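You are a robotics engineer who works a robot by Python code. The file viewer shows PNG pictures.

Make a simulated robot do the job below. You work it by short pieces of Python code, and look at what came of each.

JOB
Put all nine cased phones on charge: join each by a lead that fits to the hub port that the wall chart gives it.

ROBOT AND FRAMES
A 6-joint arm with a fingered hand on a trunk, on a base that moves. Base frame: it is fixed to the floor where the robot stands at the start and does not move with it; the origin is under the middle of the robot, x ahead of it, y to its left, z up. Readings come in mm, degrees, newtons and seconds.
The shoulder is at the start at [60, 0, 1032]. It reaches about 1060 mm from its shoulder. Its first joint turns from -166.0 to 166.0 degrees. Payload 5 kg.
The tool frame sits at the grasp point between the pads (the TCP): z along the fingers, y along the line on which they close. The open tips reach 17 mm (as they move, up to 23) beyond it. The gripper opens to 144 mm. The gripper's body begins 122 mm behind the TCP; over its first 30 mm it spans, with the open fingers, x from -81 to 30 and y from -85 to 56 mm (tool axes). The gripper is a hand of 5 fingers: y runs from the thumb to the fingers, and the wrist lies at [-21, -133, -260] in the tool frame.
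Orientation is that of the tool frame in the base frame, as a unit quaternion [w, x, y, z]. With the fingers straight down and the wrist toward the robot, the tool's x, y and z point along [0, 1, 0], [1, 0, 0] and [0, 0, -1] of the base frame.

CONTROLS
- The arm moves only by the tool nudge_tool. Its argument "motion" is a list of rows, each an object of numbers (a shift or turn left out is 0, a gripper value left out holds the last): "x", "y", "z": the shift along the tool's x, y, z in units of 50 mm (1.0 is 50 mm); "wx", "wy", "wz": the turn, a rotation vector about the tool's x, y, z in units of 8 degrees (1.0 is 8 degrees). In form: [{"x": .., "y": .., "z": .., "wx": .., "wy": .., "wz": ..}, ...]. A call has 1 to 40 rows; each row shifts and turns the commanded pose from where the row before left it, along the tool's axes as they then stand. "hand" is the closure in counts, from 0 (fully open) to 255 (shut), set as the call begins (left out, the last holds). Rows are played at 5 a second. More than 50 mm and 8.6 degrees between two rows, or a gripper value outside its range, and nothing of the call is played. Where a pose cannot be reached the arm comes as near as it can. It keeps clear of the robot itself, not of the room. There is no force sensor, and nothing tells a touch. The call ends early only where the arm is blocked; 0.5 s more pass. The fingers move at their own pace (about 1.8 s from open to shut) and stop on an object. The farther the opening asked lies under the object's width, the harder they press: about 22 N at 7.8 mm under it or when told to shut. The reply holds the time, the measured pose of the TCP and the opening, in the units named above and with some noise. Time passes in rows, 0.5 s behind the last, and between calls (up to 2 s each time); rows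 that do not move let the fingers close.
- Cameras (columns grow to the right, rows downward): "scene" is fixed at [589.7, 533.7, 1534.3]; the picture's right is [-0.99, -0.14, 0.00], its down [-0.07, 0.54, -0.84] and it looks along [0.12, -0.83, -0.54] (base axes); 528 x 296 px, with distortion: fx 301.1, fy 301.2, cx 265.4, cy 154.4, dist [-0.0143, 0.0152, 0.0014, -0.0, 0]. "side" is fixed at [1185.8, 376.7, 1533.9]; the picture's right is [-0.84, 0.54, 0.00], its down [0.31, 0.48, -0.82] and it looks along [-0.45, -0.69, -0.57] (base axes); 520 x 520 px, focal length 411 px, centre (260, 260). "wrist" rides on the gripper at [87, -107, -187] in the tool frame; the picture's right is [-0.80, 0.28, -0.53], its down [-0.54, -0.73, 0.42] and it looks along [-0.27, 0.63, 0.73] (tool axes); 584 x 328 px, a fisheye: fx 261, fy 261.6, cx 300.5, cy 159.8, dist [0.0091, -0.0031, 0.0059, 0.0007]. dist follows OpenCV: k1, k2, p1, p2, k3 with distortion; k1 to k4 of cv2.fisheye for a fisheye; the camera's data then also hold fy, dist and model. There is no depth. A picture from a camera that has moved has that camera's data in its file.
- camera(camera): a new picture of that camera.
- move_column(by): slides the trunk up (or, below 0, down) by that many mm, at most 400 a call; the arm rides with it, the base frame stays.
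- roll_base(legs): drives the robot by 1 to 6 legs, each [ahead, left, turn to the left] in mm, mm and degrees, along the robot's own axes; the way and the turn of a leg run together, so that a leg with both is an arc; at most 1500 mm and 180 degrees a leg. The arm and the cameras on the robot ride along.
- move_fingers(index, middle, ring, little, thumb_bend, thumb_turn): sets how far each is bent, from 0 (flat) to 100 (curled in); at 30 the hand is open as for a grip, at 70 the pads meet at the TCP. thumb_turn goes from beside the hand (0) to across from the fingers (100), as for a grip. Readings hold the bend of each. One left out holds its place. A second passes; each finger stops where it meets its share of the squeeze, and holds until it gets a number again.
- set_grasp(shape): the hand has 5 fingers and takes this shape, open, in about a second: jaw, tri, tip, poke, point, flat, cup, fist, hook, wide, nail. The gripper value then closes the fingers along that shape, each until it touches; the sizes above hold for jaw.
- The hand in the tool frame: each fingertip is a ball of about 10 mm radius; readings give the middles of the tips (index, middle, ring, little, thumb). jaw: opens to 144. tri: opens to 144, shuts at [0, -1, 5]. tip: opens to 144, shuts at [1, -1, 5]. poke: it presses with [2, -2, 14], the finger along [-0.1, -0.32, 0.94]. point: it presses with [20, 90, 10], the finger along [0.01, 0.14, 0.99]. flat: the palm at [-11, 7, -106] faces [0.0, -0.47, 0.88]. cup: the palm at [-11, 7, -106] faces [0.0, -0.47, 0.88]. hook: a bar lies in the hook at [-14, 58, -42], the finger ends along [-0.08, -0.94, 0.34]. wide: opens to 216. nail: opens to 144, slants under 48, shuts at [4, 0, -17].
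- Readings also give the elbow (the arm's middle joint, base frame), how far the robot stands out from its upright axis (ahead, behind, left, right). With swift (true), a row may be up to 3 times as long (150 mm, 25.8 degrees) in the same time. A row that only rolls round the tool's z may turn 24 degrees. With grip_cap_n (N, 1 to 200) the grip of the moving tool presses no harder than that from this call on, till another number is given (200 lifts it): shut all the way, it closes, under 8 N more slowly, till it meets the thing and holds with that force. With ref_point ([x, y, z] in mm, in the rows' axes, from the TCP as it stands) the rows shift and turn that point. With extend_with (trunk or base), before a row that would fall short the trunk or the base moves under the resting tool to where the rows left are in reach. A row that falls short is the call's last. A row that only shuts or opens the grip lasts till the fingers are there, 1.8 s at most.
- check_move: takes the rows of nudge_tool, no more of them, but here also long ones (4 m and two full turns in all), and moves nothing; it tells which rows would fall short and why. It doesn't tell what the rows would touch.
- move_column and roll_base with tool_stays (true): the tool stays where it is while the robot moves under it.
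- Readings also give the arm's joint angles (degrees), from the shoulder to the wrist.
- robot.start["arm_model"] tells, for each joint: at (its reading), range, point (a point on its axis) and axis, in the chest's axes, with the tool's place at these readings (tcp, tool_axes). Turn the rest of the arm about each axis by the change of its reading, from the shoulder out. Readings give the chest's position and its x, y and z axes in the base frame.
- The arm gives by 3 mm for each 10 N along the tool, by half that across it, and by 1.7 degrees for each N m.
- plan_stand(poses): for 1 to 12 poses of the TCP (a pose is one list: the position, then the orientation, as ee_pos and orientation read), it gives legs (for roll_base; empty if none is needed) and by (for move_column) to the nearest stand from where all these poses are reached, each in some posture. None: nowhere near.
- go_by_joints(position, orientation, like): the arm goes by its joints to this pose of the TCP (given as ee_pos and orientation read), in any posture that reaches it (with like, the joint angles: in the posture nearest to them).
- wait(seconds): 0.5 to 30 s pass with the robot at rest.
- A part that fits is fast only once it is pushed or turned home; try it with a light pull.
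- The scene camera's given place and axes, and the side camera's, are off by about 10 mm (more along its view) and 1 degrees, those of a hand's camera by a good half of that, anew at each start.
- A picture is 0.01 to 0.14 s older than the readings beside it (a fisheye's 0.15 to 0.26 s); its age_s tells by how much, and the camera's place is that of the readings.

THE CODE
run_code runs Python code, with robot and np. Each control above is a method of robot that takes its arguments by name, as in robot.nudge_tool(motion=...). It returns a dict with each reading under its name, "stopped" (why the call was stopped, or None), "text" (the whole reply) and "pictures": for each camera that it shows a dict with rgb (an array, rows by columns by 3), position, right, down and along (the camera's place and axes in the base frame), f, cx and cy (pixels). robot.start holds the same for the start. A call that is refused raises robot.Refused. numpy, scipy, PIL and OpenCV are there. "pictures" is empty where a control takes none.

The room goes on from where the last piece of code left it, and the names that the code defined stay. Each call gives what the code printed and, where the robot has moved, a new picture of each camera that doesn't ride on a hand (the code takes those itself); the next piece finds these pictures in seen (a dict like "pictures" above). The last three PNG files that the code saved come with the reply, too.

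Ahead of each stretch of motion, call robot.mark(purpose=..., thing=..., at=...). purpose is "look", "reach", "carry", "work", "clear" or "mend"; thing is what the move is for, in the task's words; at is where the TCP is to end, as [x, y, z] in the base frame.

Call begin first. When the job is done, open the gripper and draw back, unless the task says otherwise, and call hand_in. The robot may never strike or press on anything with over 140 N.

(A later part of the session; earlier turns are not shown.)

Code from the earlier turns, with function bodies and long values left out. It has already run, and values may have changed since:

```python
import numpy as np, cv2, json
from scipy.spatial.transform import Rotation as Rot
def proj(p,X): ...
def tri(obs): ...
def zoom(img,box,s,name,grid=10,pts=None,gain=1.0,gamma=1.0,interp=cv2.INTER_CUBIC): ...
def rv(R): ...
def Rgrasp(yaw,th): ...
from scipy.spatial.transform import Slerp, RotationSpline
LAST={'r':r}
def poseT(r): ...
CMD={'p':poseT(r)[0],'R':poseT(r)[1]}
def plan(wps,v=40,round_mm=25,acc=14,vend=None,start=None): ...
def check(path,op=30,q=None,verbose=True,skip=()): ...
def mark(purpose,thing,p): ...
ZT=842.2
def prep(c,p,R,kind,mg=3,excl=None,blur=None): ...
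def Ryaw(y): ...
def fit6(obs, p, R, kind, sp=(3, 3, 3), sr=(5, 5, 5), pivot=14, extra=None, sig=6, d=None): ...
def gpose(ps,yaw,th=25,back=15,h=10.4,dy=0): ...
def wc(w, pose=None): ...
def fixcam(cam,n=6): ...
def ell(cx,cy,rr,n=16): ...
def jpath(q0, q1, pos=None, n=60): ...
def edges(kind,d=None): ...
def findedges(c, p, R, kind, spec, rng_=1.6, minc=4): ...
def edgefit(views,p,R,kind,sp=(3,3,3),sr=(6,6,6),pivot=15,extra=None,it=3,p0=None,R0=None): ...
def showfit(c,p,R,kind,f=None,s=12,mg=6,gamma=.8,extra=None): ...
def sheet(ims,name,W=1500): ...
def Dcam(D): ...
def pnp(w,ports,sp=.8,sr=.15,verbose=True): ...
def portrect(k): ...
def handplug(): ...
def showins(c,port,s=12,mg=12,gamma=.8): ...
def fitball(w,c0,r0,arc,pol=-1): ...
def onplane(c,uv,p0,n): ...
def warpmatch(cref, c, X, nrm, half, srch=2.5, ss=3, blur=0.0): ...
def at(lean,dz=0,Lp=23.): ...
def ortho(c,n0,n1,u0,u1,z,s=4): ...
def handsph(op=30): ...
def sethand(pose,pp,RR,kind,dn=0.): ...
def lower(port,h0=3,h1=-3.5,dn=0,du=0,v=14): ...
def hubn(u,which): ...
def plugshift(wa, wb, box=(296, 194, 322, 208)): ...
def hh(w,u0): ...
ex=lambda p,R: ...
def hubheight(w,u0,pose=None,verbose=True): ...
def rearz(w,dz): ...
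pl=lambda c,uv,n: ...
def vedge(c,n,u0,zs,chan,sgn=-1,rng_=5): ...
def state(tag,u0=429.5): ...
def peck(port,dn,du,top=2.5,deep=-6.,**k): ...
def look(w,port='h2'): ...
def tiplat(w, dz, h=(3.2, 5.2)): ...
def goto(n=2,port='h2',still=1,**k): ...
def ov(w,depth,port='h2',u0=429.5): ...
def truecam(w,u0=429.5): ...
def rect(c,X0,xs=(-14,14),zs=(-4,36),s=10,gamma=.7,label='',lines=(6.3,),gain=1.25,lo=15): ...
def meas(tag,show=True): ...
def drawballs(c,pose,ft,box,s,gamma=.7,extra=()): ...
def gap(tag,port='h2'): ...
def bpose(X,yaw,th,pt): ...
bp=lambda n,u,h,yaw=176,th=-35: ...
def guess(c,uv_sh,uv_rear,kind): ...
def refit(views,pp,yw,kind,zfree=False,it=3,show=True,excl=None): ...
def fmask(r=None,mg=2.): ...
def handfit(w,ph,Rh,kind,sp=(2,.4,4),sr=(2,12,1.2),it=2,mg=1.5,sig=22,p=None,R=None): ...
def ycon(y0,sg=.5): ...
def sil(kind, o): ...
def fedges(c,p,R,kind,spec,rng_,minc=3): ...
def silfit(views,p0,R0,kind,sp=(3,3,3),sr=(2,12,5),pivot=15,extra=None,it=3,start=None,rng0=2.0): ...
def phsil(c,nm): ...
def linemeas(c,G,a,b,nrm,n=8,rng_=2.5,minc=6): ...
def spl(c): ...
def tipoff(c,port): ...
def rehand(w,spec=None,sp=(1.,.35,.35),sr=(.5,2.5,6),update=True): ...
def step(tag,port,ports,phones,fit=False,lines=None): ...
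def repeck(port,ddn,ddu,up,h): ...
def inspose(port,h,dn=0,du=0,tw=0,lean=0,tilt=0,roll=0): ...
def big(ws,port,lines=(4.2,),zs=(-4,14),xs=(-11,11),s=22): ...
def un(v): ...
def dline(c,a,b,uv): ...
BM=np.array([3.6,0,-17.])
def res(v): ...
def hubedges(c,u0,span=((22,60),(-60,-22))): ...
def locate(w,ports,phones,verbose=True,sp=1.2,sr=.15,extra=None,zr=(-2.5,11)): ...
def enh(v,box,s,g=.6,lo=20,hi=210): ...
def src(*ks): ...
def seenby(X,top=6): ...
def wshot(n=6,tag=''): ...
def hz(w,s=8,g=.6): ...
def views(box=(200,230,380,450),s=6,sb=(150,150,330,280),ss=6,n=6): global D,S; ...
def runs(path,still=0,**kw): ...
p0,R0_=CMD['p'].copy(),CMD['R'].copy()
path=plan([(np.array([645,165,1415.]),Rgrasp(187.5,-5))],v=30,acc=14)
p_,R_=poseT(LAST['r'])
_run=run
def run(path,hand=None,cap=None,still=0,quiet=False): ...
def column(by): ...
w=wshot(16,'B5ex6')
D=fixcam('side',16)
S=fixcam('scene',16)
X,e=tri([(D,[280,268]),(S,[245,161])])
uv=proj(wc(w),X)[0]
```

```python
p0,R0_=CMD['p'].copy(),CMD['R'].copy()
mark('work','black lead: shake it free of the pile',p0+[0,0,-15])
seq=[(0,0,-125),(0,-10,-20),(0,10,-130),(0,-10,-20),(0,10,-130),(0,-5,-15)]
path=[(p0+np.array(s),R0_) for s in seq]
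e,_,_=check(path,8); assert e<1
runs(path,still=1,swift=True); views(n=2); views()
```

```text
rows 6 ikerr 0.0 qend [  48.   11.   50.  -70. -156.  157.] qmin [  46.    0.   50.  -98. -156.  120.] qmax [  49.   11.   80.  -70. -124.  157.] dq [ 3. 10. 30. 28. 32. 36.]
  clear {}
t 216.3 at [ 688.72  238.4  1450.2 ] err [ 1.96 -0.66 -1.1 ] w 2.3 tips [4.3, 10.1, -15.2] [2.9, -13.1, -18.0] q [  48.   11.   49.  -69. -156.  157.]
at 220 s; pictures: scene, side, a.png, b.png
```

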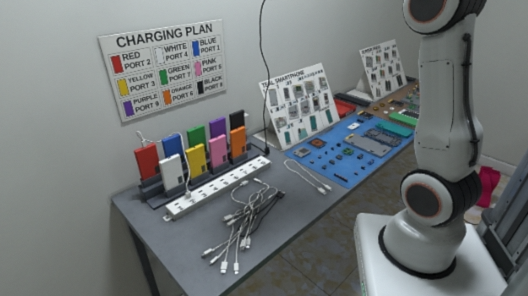

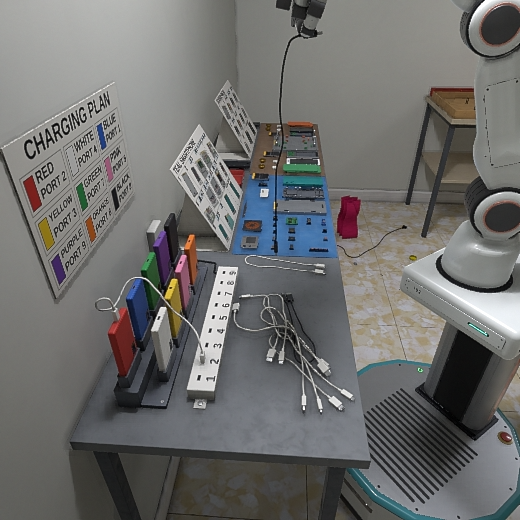

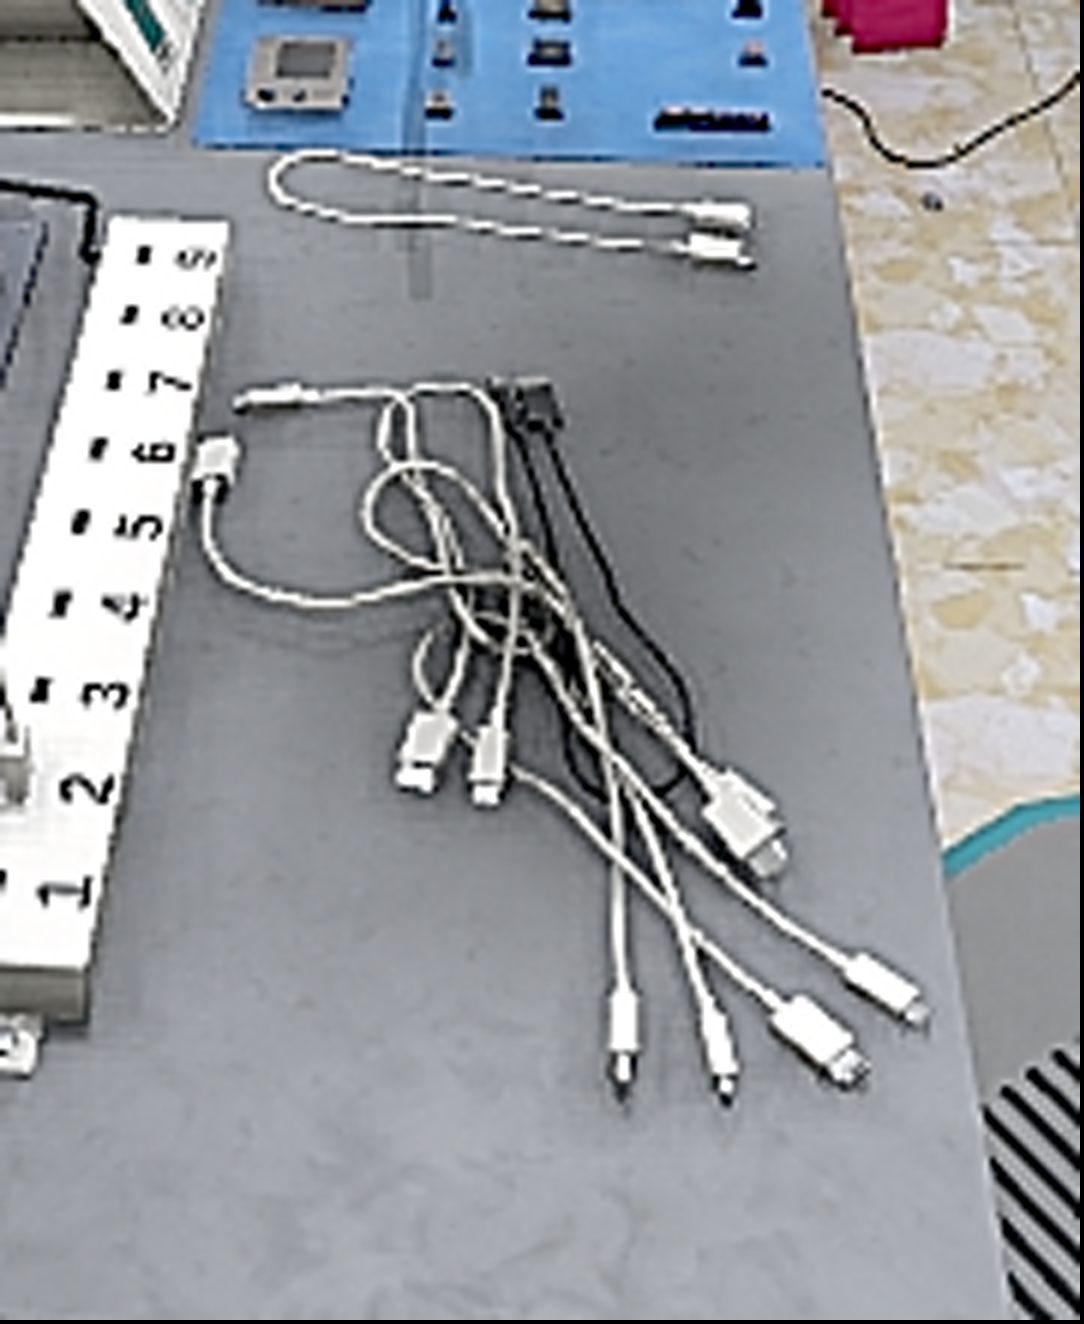

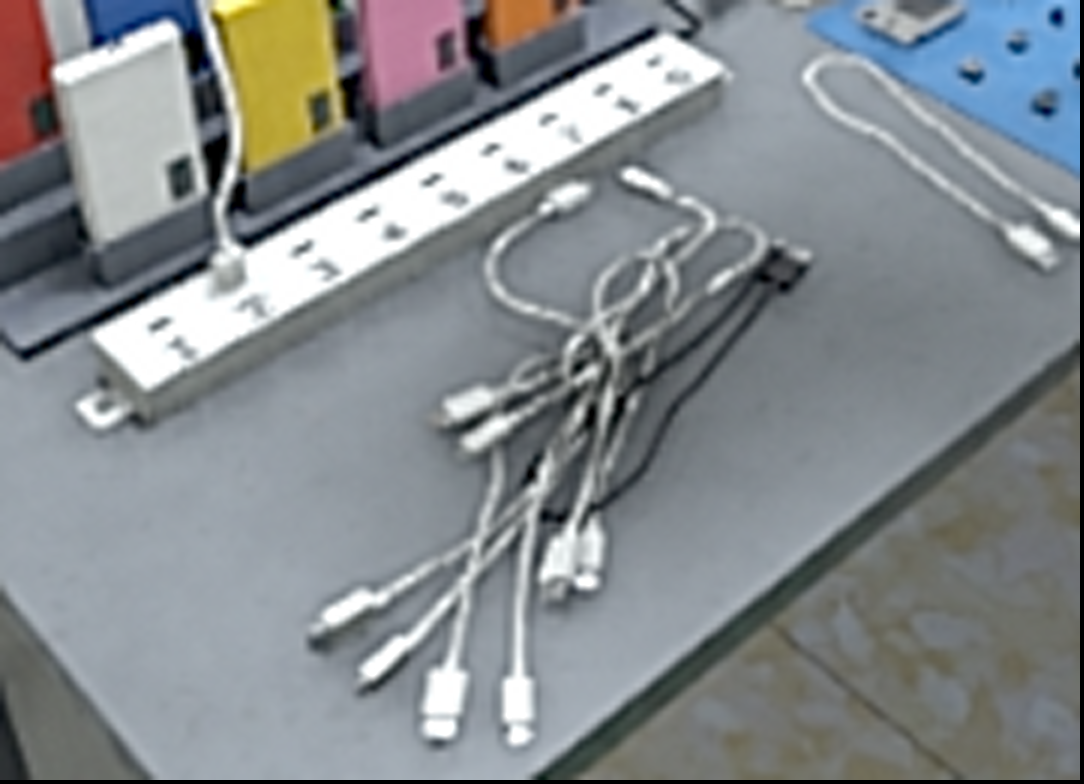

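```python
w=wshot(10,'B5free'); D=fixcam('side',1); S=fixcam('scene',1)
sheet([hz(w,12,.5),zoom(D['avg'],(275,5,335,55),14,None,gamma=.6)],'a.png',1700)
print(LAST['r']['t'])
```

```text
216.3
at 224 s; pictures: a.png
```

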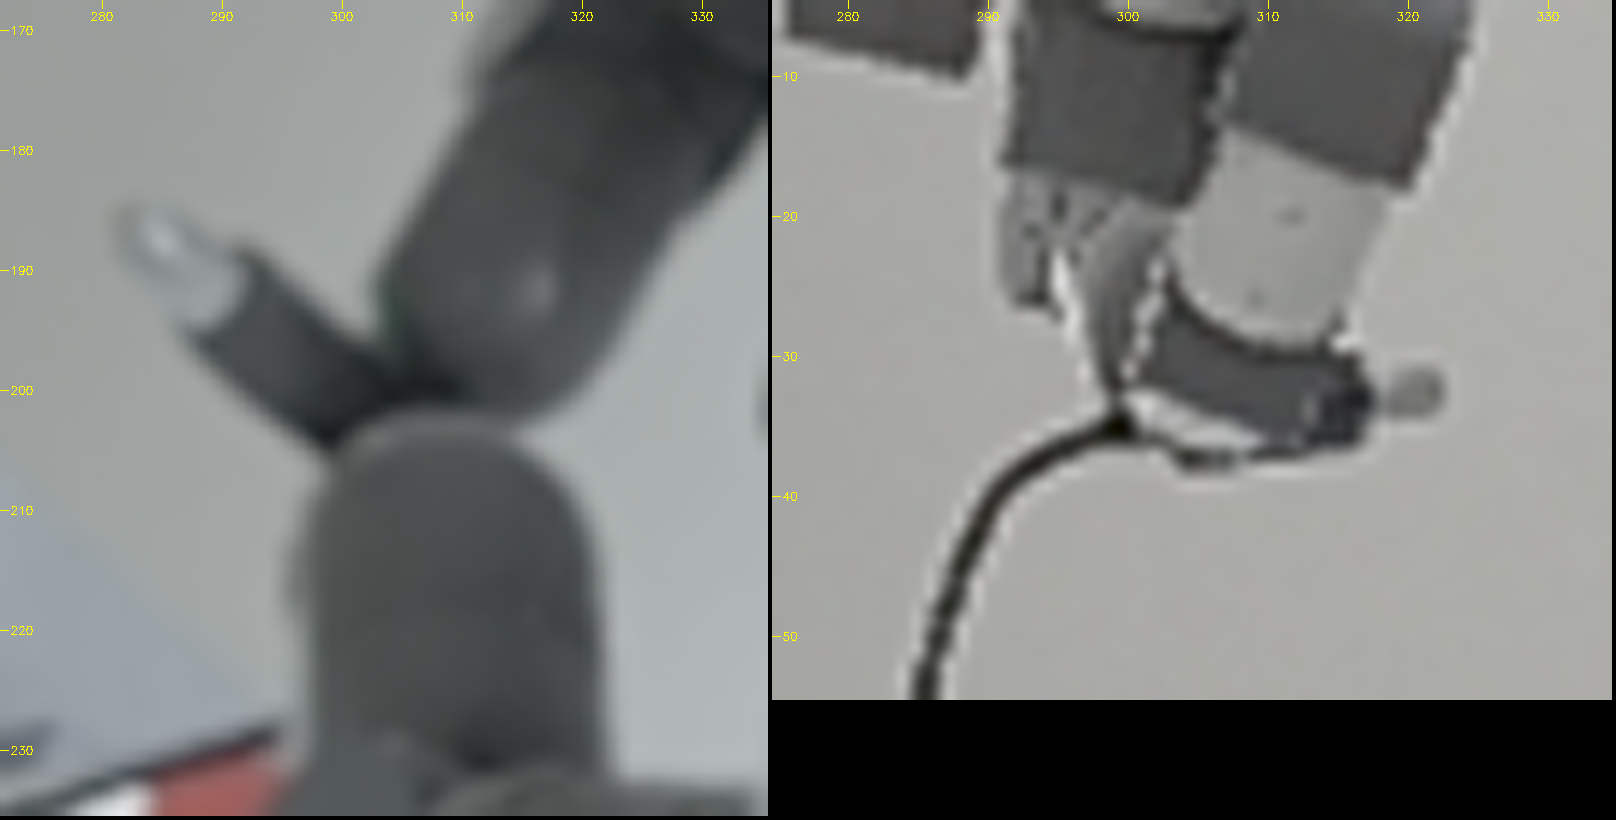

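```python
D=fixcam('side',6); c=wc(w); P_,R_=c['pose']
for a,b,nm in(([322.4,32.6],[283.3,185.8],'tip'),([316.8,33.3],[289.3,192.2],'shoulder')):
    X,e=tri([(D,a),(c,b)]); print(nm,R_.T@(X-P_),e)
ft=np.array(LAST['r']['fingertips'])
print(proj(D,ft[[0,4]]@R_.T+P_), proj(c,ft[[0,4]]@R_.T+P_))
print('side cam in tool',R_.T@(D['position']-P_))
```

```text
tip [ 33.26  -0.86 -17.38] [array([0.04, 0.02]), array([0.1 , 0.07])]
shoulder [ 24.79  -1.31 -14.67] [array([0.27, 0.14]), array([0.51, 0.35])]
[[306.24  31.44]
 [303.74  27.93]] [[312.51 193.67]
 [308.67 215.56]]
side cam in tool [-125.05  767.18  -64.13]
at 224 s; pictures: none, as the robot has not moved
```

```python
mark('carry','freed black lead, to lay it on the clear part of the table',np.array([625,205,850.]))
column(-100)
p0=CMD['p'].copy(); tgt=np.array([572,138,1302.]); R1_=Rgrasp(181,-12)
sl=Slerp([0,1],Rot.from_matrix([CMD['R'],R1_]))
ts=np.cumsum([1,2,3,4,5,6,5,4,3,2,1])/36.
path=[(p0+(tgt-p0)*t+[0,0,-12*np.sin(np.pi*t)],sl(t).as_matrix()) for t in ts]
e,_,_=check(path,8)
if e<1: run(path,still=1)
views(box=(200,130,380,400),s=5,sb=(170,60,350,260),ss=5,n=1)
```

```text
t 225.3 at [ 689.22  238.9  1350.2 ] err [ 2.46 -0.16 -1.1 ] chest [248.5, -0.9, 1031.9] None
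rows 11 ikerr 0.0 qend [  69.  -11.   81.  -71. -156.  137.] qmin [  49.  -11.   51.  -78. -156.  136.] qmax [  69.   10.   81.  -71. -148.  155.] dq [3. 3. 5. 2. 2. 4.]
  clear {}
t 228.3 at [ 573.51  137.49 1299.8 ] err [ 1.51 -0.51 -2.2 ] rot [0.26 0.5  0.1 ] w 1.7 tips [5.3, 10.1, -14.8] [2.9, -13.1, -18.0] q [  69.  -10.   81.  -70. -157.  138.] cz 1031.0
at 229 s; pictures: scene, side, a.png, b.png
```

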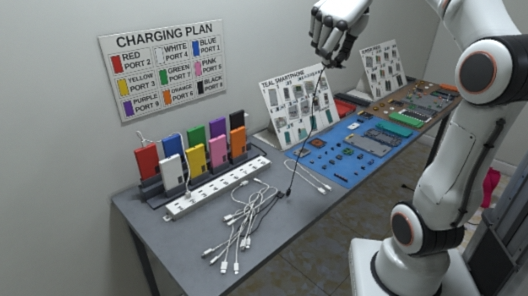

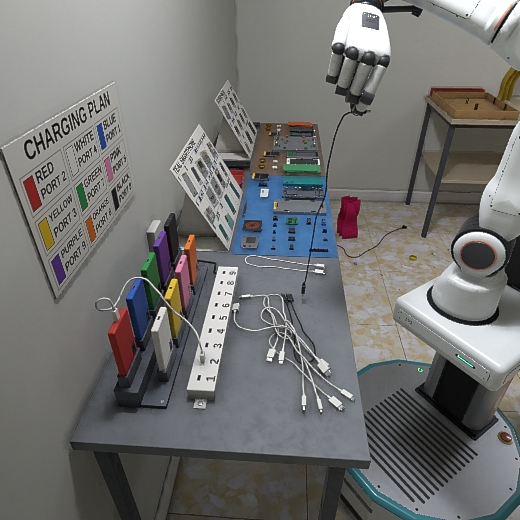

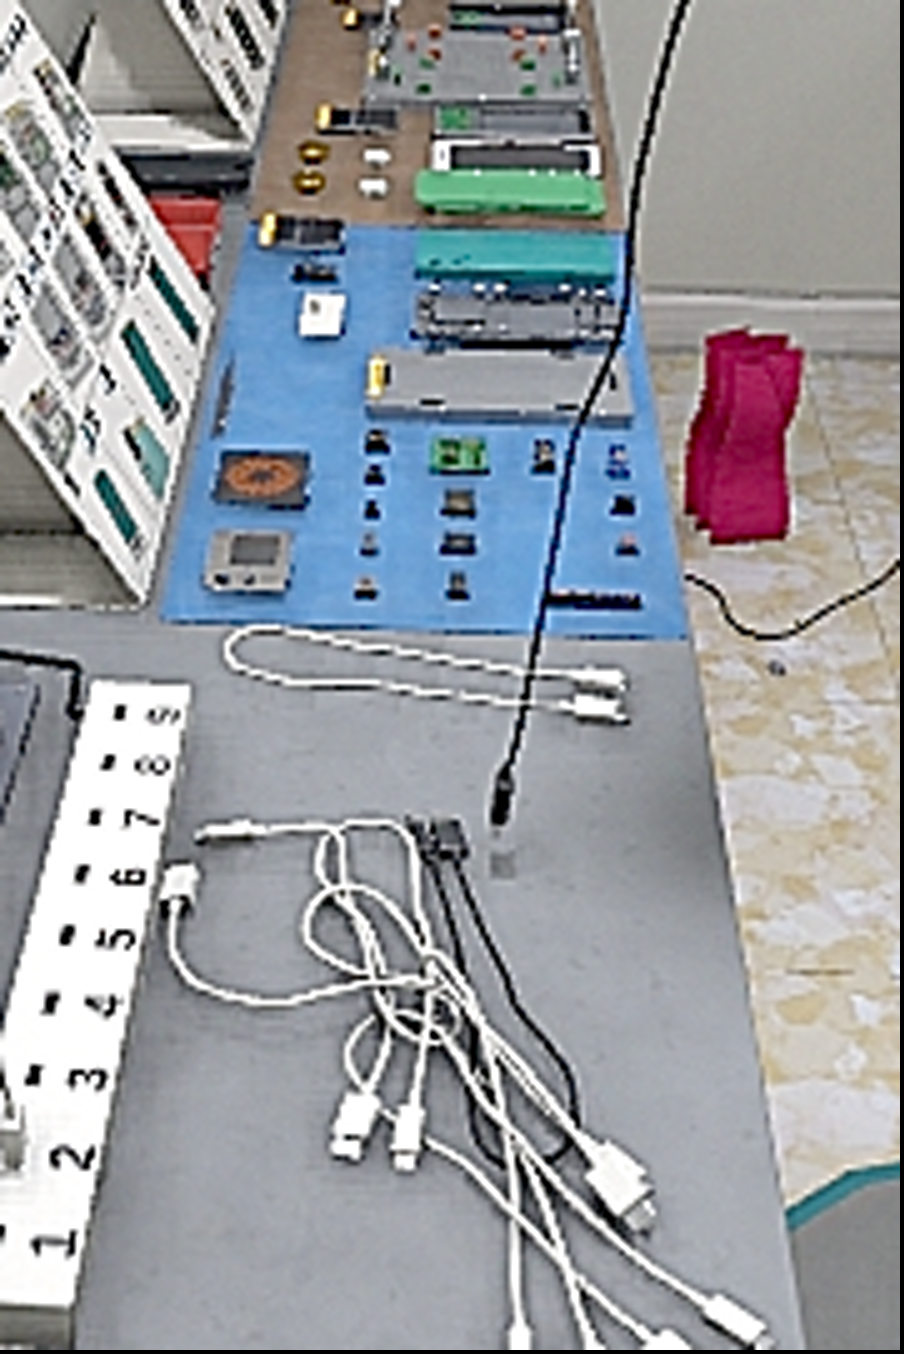

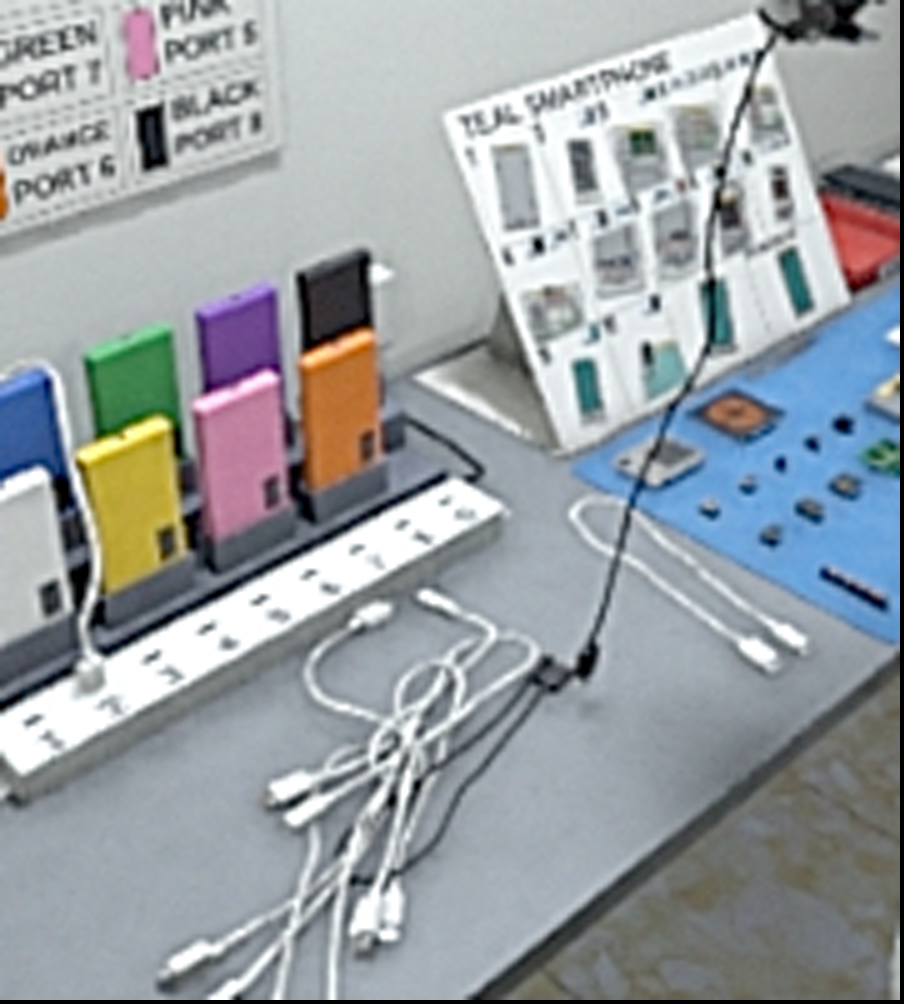

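```python
D=fixcam('side',2); S=fixcam('scene',2)
sheet([zoom(D['avg'],(280,255,345,310),13,None,gamma=.7),zoom(S['avg'],(265,165,325,215),13,None,gamma=.7)],'a.png',1750)
w=wshot(6,'B5hang'); sheet([enh(w,(130,130,400,328),5,g=.7)],'b.png',1700)
```

```text
at 232 s; pictures: a.png, b.png
```

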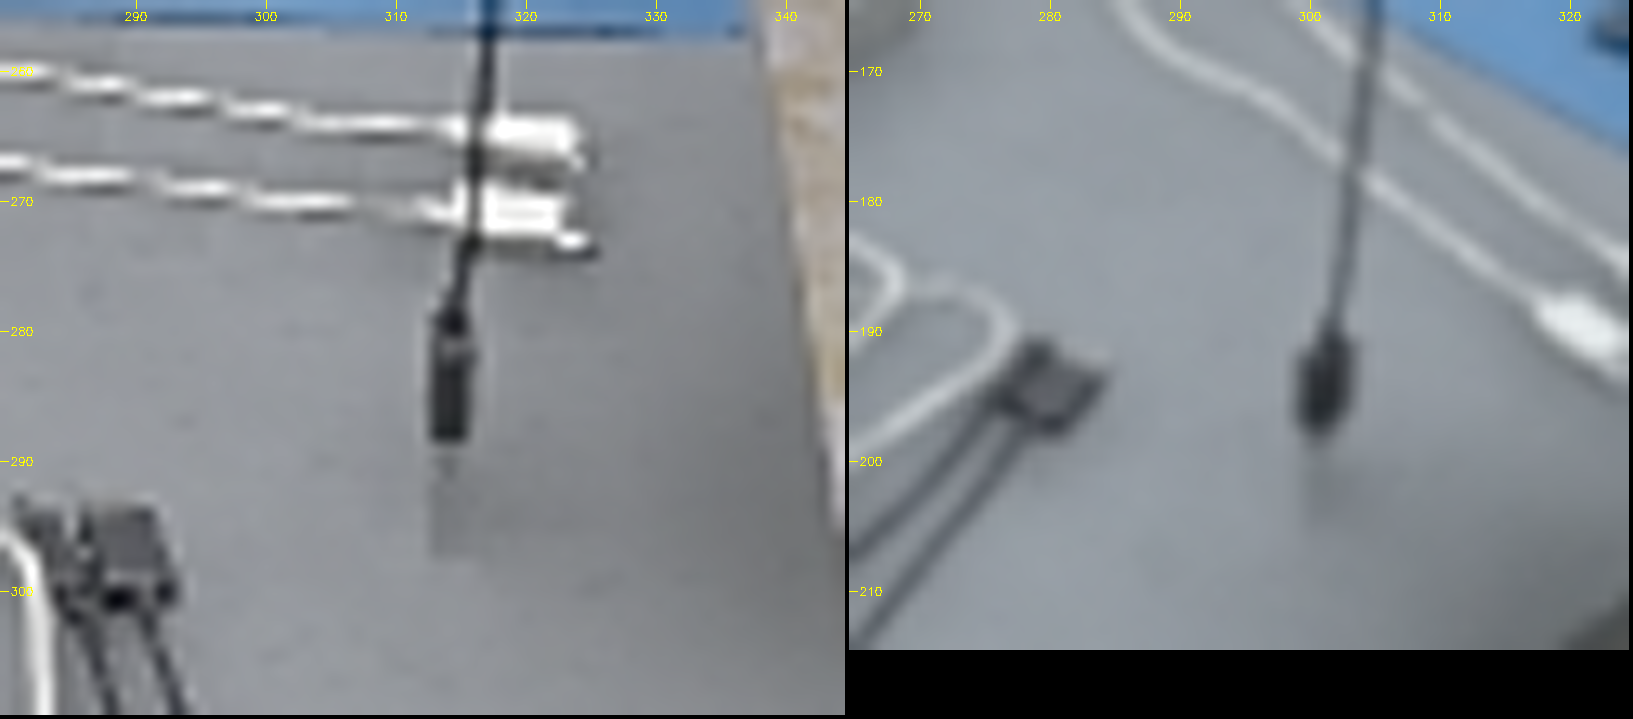

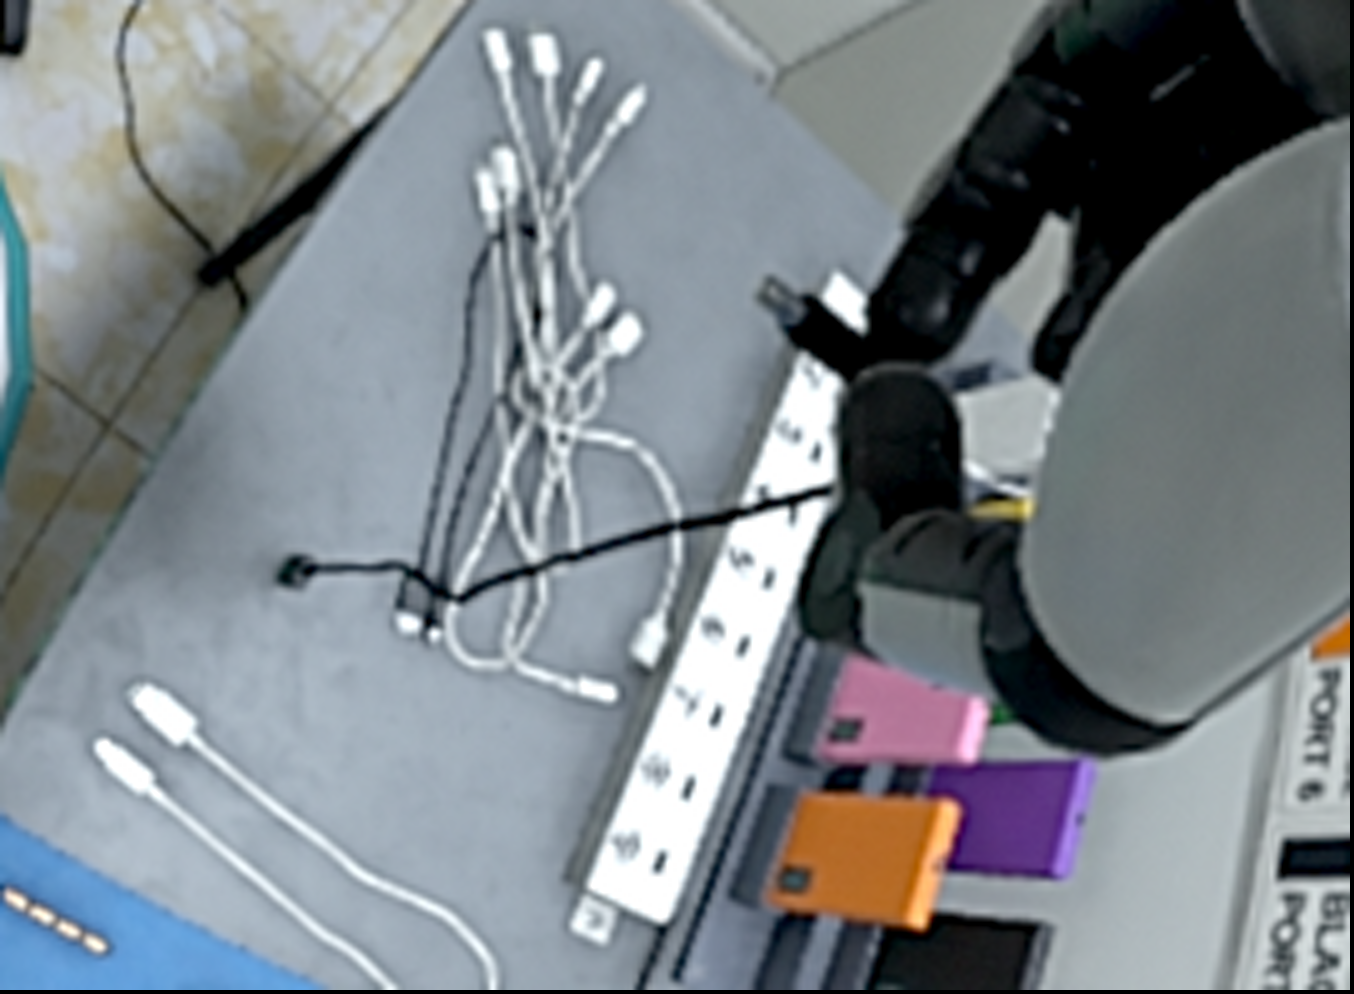

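```python
X,e=tri([(D,[314,288.5]),(S,[300.7,198])]); print(X,e)
def track(pts,R,v=22,acc=10,vend=5,rm=18): return plan([(np.array(p,float),R if not isinstance(R,list) else R[i]) for i,p in enumerate(pts)],v=v,acc=acc,vend=vend,round_mm=rm)
Rl=Rgrasp(180,-12)
gB=bpose([625,215,ZT+14],180,-12,BM)
pts=[(575,118,1278),(615,116,1240),(690,118,1160),(745,135,1085),(745,180,1010),(690,205,930),(640,213,870),gB[0]]
path=track(pts,Rl,v=28); e,wst,qs=check(path,8); print(gB[0])
```

```text
[617.73 152.95 856.21] [array([0.02, 0.12]), array([ 0.04, -0.12])]
rows 24 ikerr 0.0 qend [  54.    5.  134. -113.  -64.   52.] qmin [  53.  -10.   82. -115. -155.   52.] qmax [ 71.   8. 134. -73. -64. 135.] dq [2. 2. 5. 6. 7. 7.]
  clear {'table': (1.6, 0, 23)}
[632.06 215.   840.32]
at 232 s; pictures: none, as the robot has not moved
```

```python
gB=bpose([625,222,ZT+14.5],180,-12,BM)
pts=[(590,128,1288),(635,124,1242),(700,122,1165),(745,140,1085),(742,185,1005),(690,212,925),(642,220,872),gB[0]]
path=track(pts,Rl,v=28); run(path,still=1)
views(box=(200,230,380,400),s=7,sb=(190,130,350,260),ss=6,n=3)
```

```text
t 237.3 at [632.59 222.6  839.5 ] err [ 0.54  0.6  -1.32] rot [ 0.13  0.53 -0.05] w 0.3 tips [4.5, 8.9, -15.1] [4.3, -12.7, -18.3] q [  53.    4.  134. -113.  -64.   53.] cz 1031.0
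at 237 s; pictures: scene, side, a.png, b.png
```

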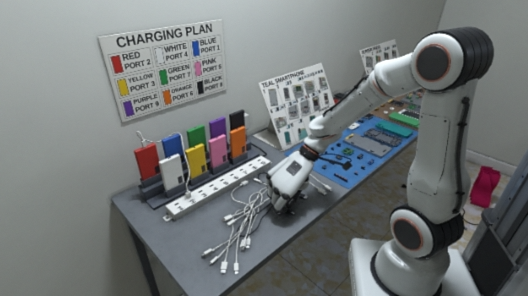

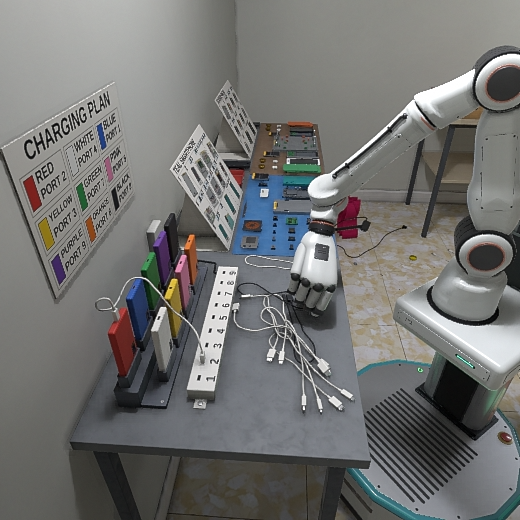

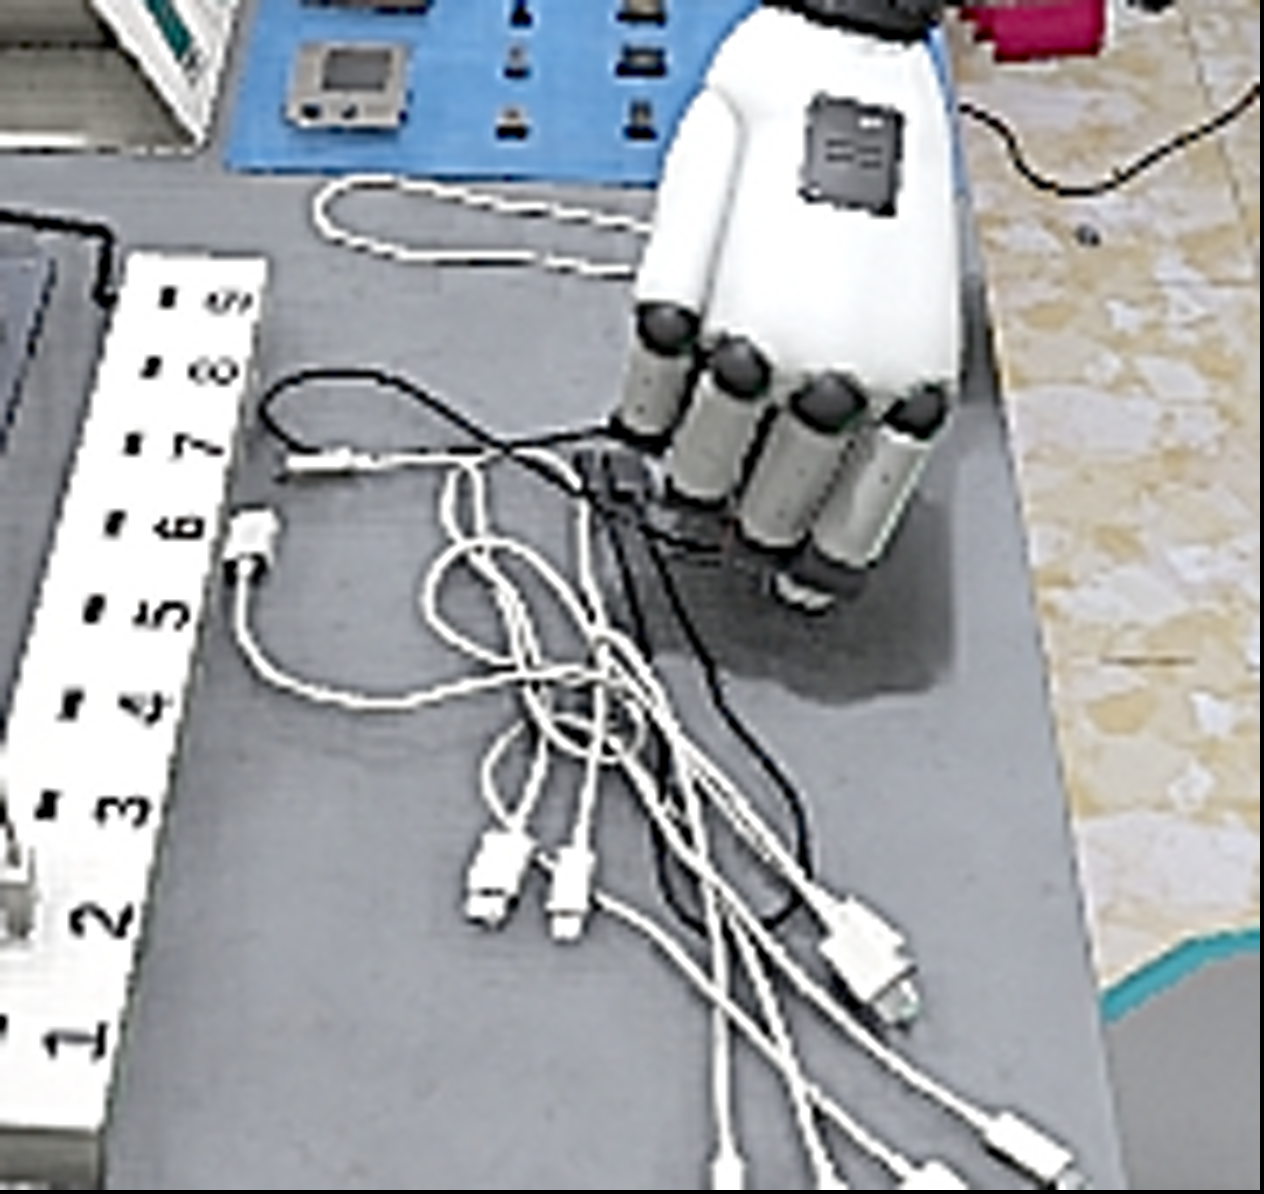

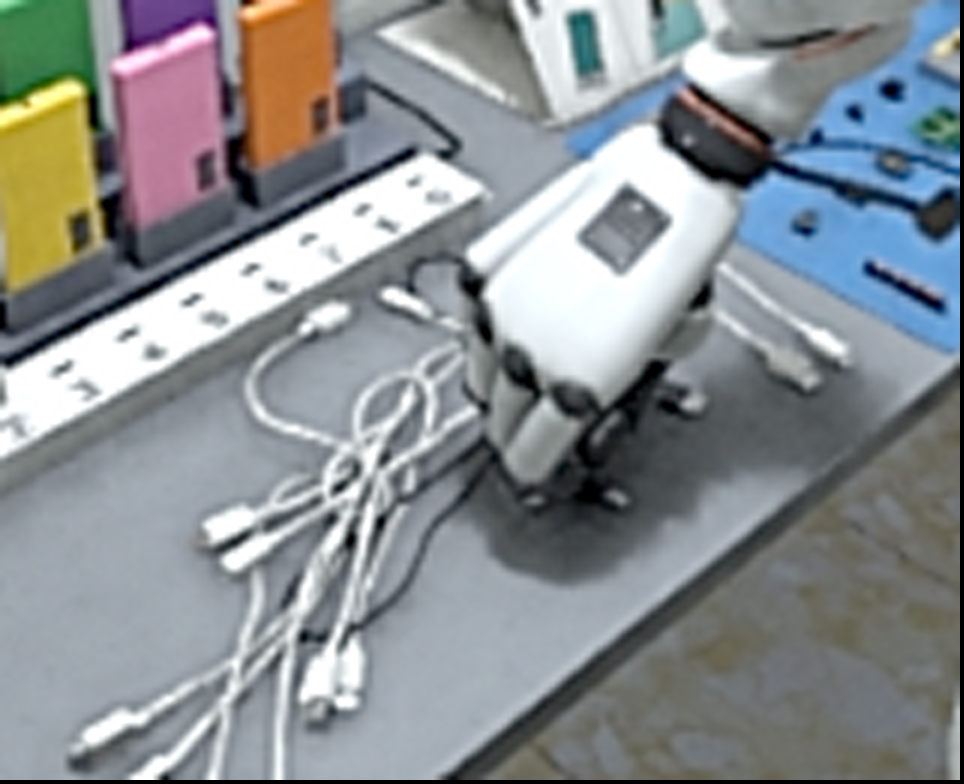

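```python
w=wshot(10,'B5laid'); c=wc(w); sheet([enh(w,(200,150,420,328),7,g=.6)],'b.png',1700)
print(proj(c,[[612,150,ZT+4]]))
```

```text
[[265.11 274.95]]
at 237 s; pictures: b.png
```

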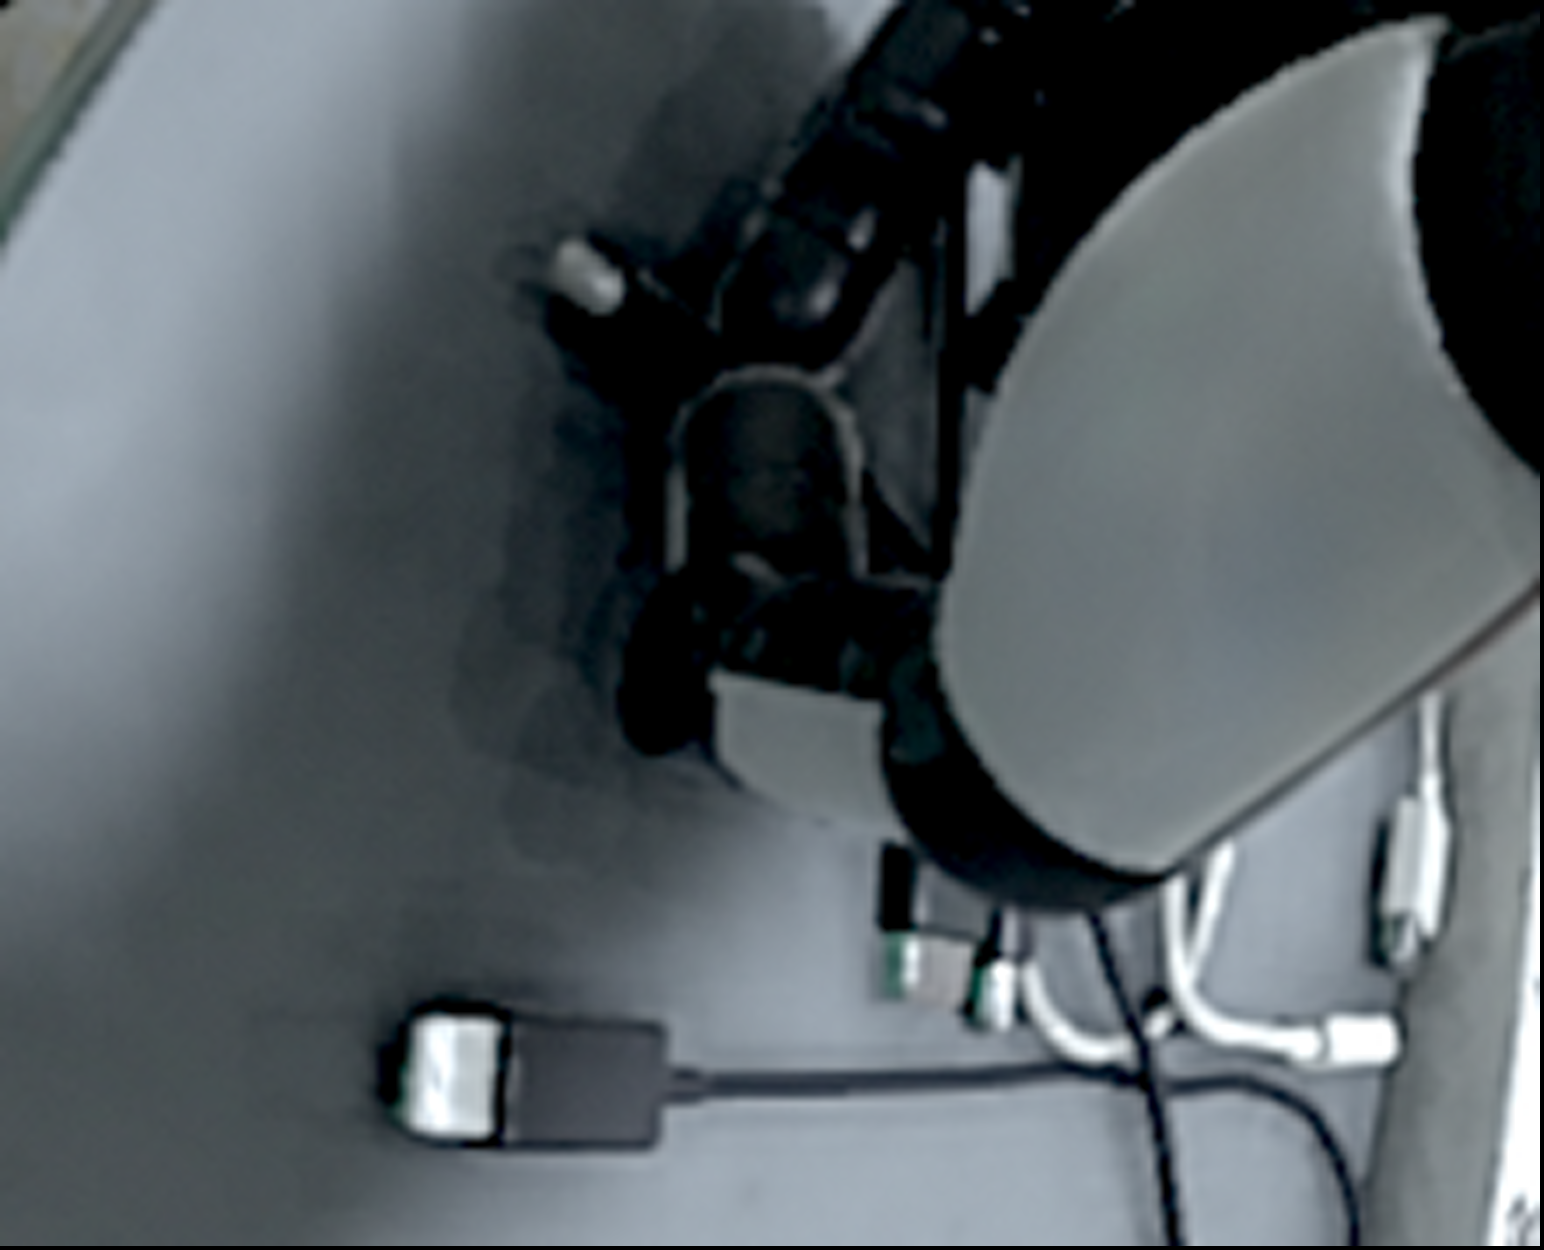

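```python
pp,yw=guess(c,[271.5,304],[294.5,304.5],'A'); pp,yw=refit([c],pp,yw,'A'); print(c['pose'][0]-CMD['p'])
p6,R6_,info=fit6([prep(c,pp,Ryaw(yw),'A')],pp,Ryaw(yw),'A',sp=(2,2,1),sr=(20,5,3),pivot=10,sig=10); print(info['v'],info['sd'])
PA=(pp,yw)
```

```text
fit [622.61 130.8  846.1 ] -162.7 rms 9.5
[-0.18  0.76 -0.75]
[-0.09  0.01 -0.03  0.37  0.35  0.06] [0.75 0.16 0.88 1.06 1.03 0.54]
at 237 s; pictures: a.png
```

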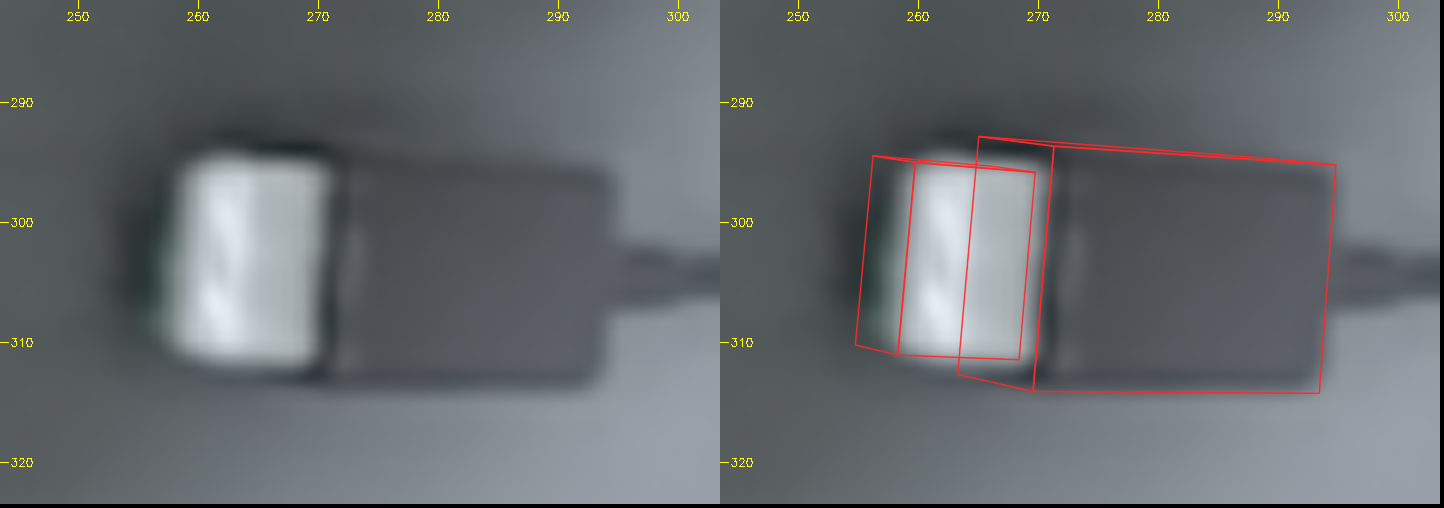

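```python
p0,R0_=CMD['p'].copy(),CMD['R'].copy()
mark('clear','round plug of the black lead',p0+[0,0,25])
run([(p0,R0_),(p0+[0,0,3],R0_)],hand=203,quiet=True) if False else None
g=gpose(PA[0]-[1.2,.6,0],PA[1],23,16.5,26)
mark('reach','hub plug of the black lead',gpose(PA[0],PA[1],23,16.5,10)[0])
path=[(p0,R0_),(p0+[0,0,1],R0_)]+plan([(p0+[0,-3,32],R0_),(g[0]+[0,10,22],g[1]),g],v=32,round_mm=12,acc=12,vend=6,start=(p0+[0,0,1],R0_))
check(path,30); run(path,hand=204,still=1)
w=wshot(12,'A5hover'); c=wc(w); pp,yw=refit([c],PA[0],PA[1],'A',excl=fmask()); err=c['pose'][0]-CMD['p']; print(err)
sheet([enh(w,(200,100,420,278),7,g=.6)],'b.png',1700)
```

```text
rows 13 ikerr 0.0 qend [  52.   32.   97. -125. -109.   93.] qmin [  51.    2.   97. -125. -110.   52.] qmax [  53.   32.  134. -113.  -64.   95.] dq [1. 4. 5. 3. 6. 6.]
  clear {'table': (2.1, 0, 0), 'sign': (37.2, 96, 12)}
t 241.7 at [631.75 133.89 849.1 ] err [-1.88 -0.12 -2.2 ] rot [ 0.25  0.49 -0.27] w 29.0 tips [2.6, 25.3, -16.1] [3.6, -26.2, -17.9] q [  52.   32.   98. -125. -109.   93.] cz 1031.8
fit [621.98 130.62 846.1 ] -162.7 rms 6.6
[-1.23  0.58 -1.25]
at 242 s; pictures: scene, side, a.png, b.png
```

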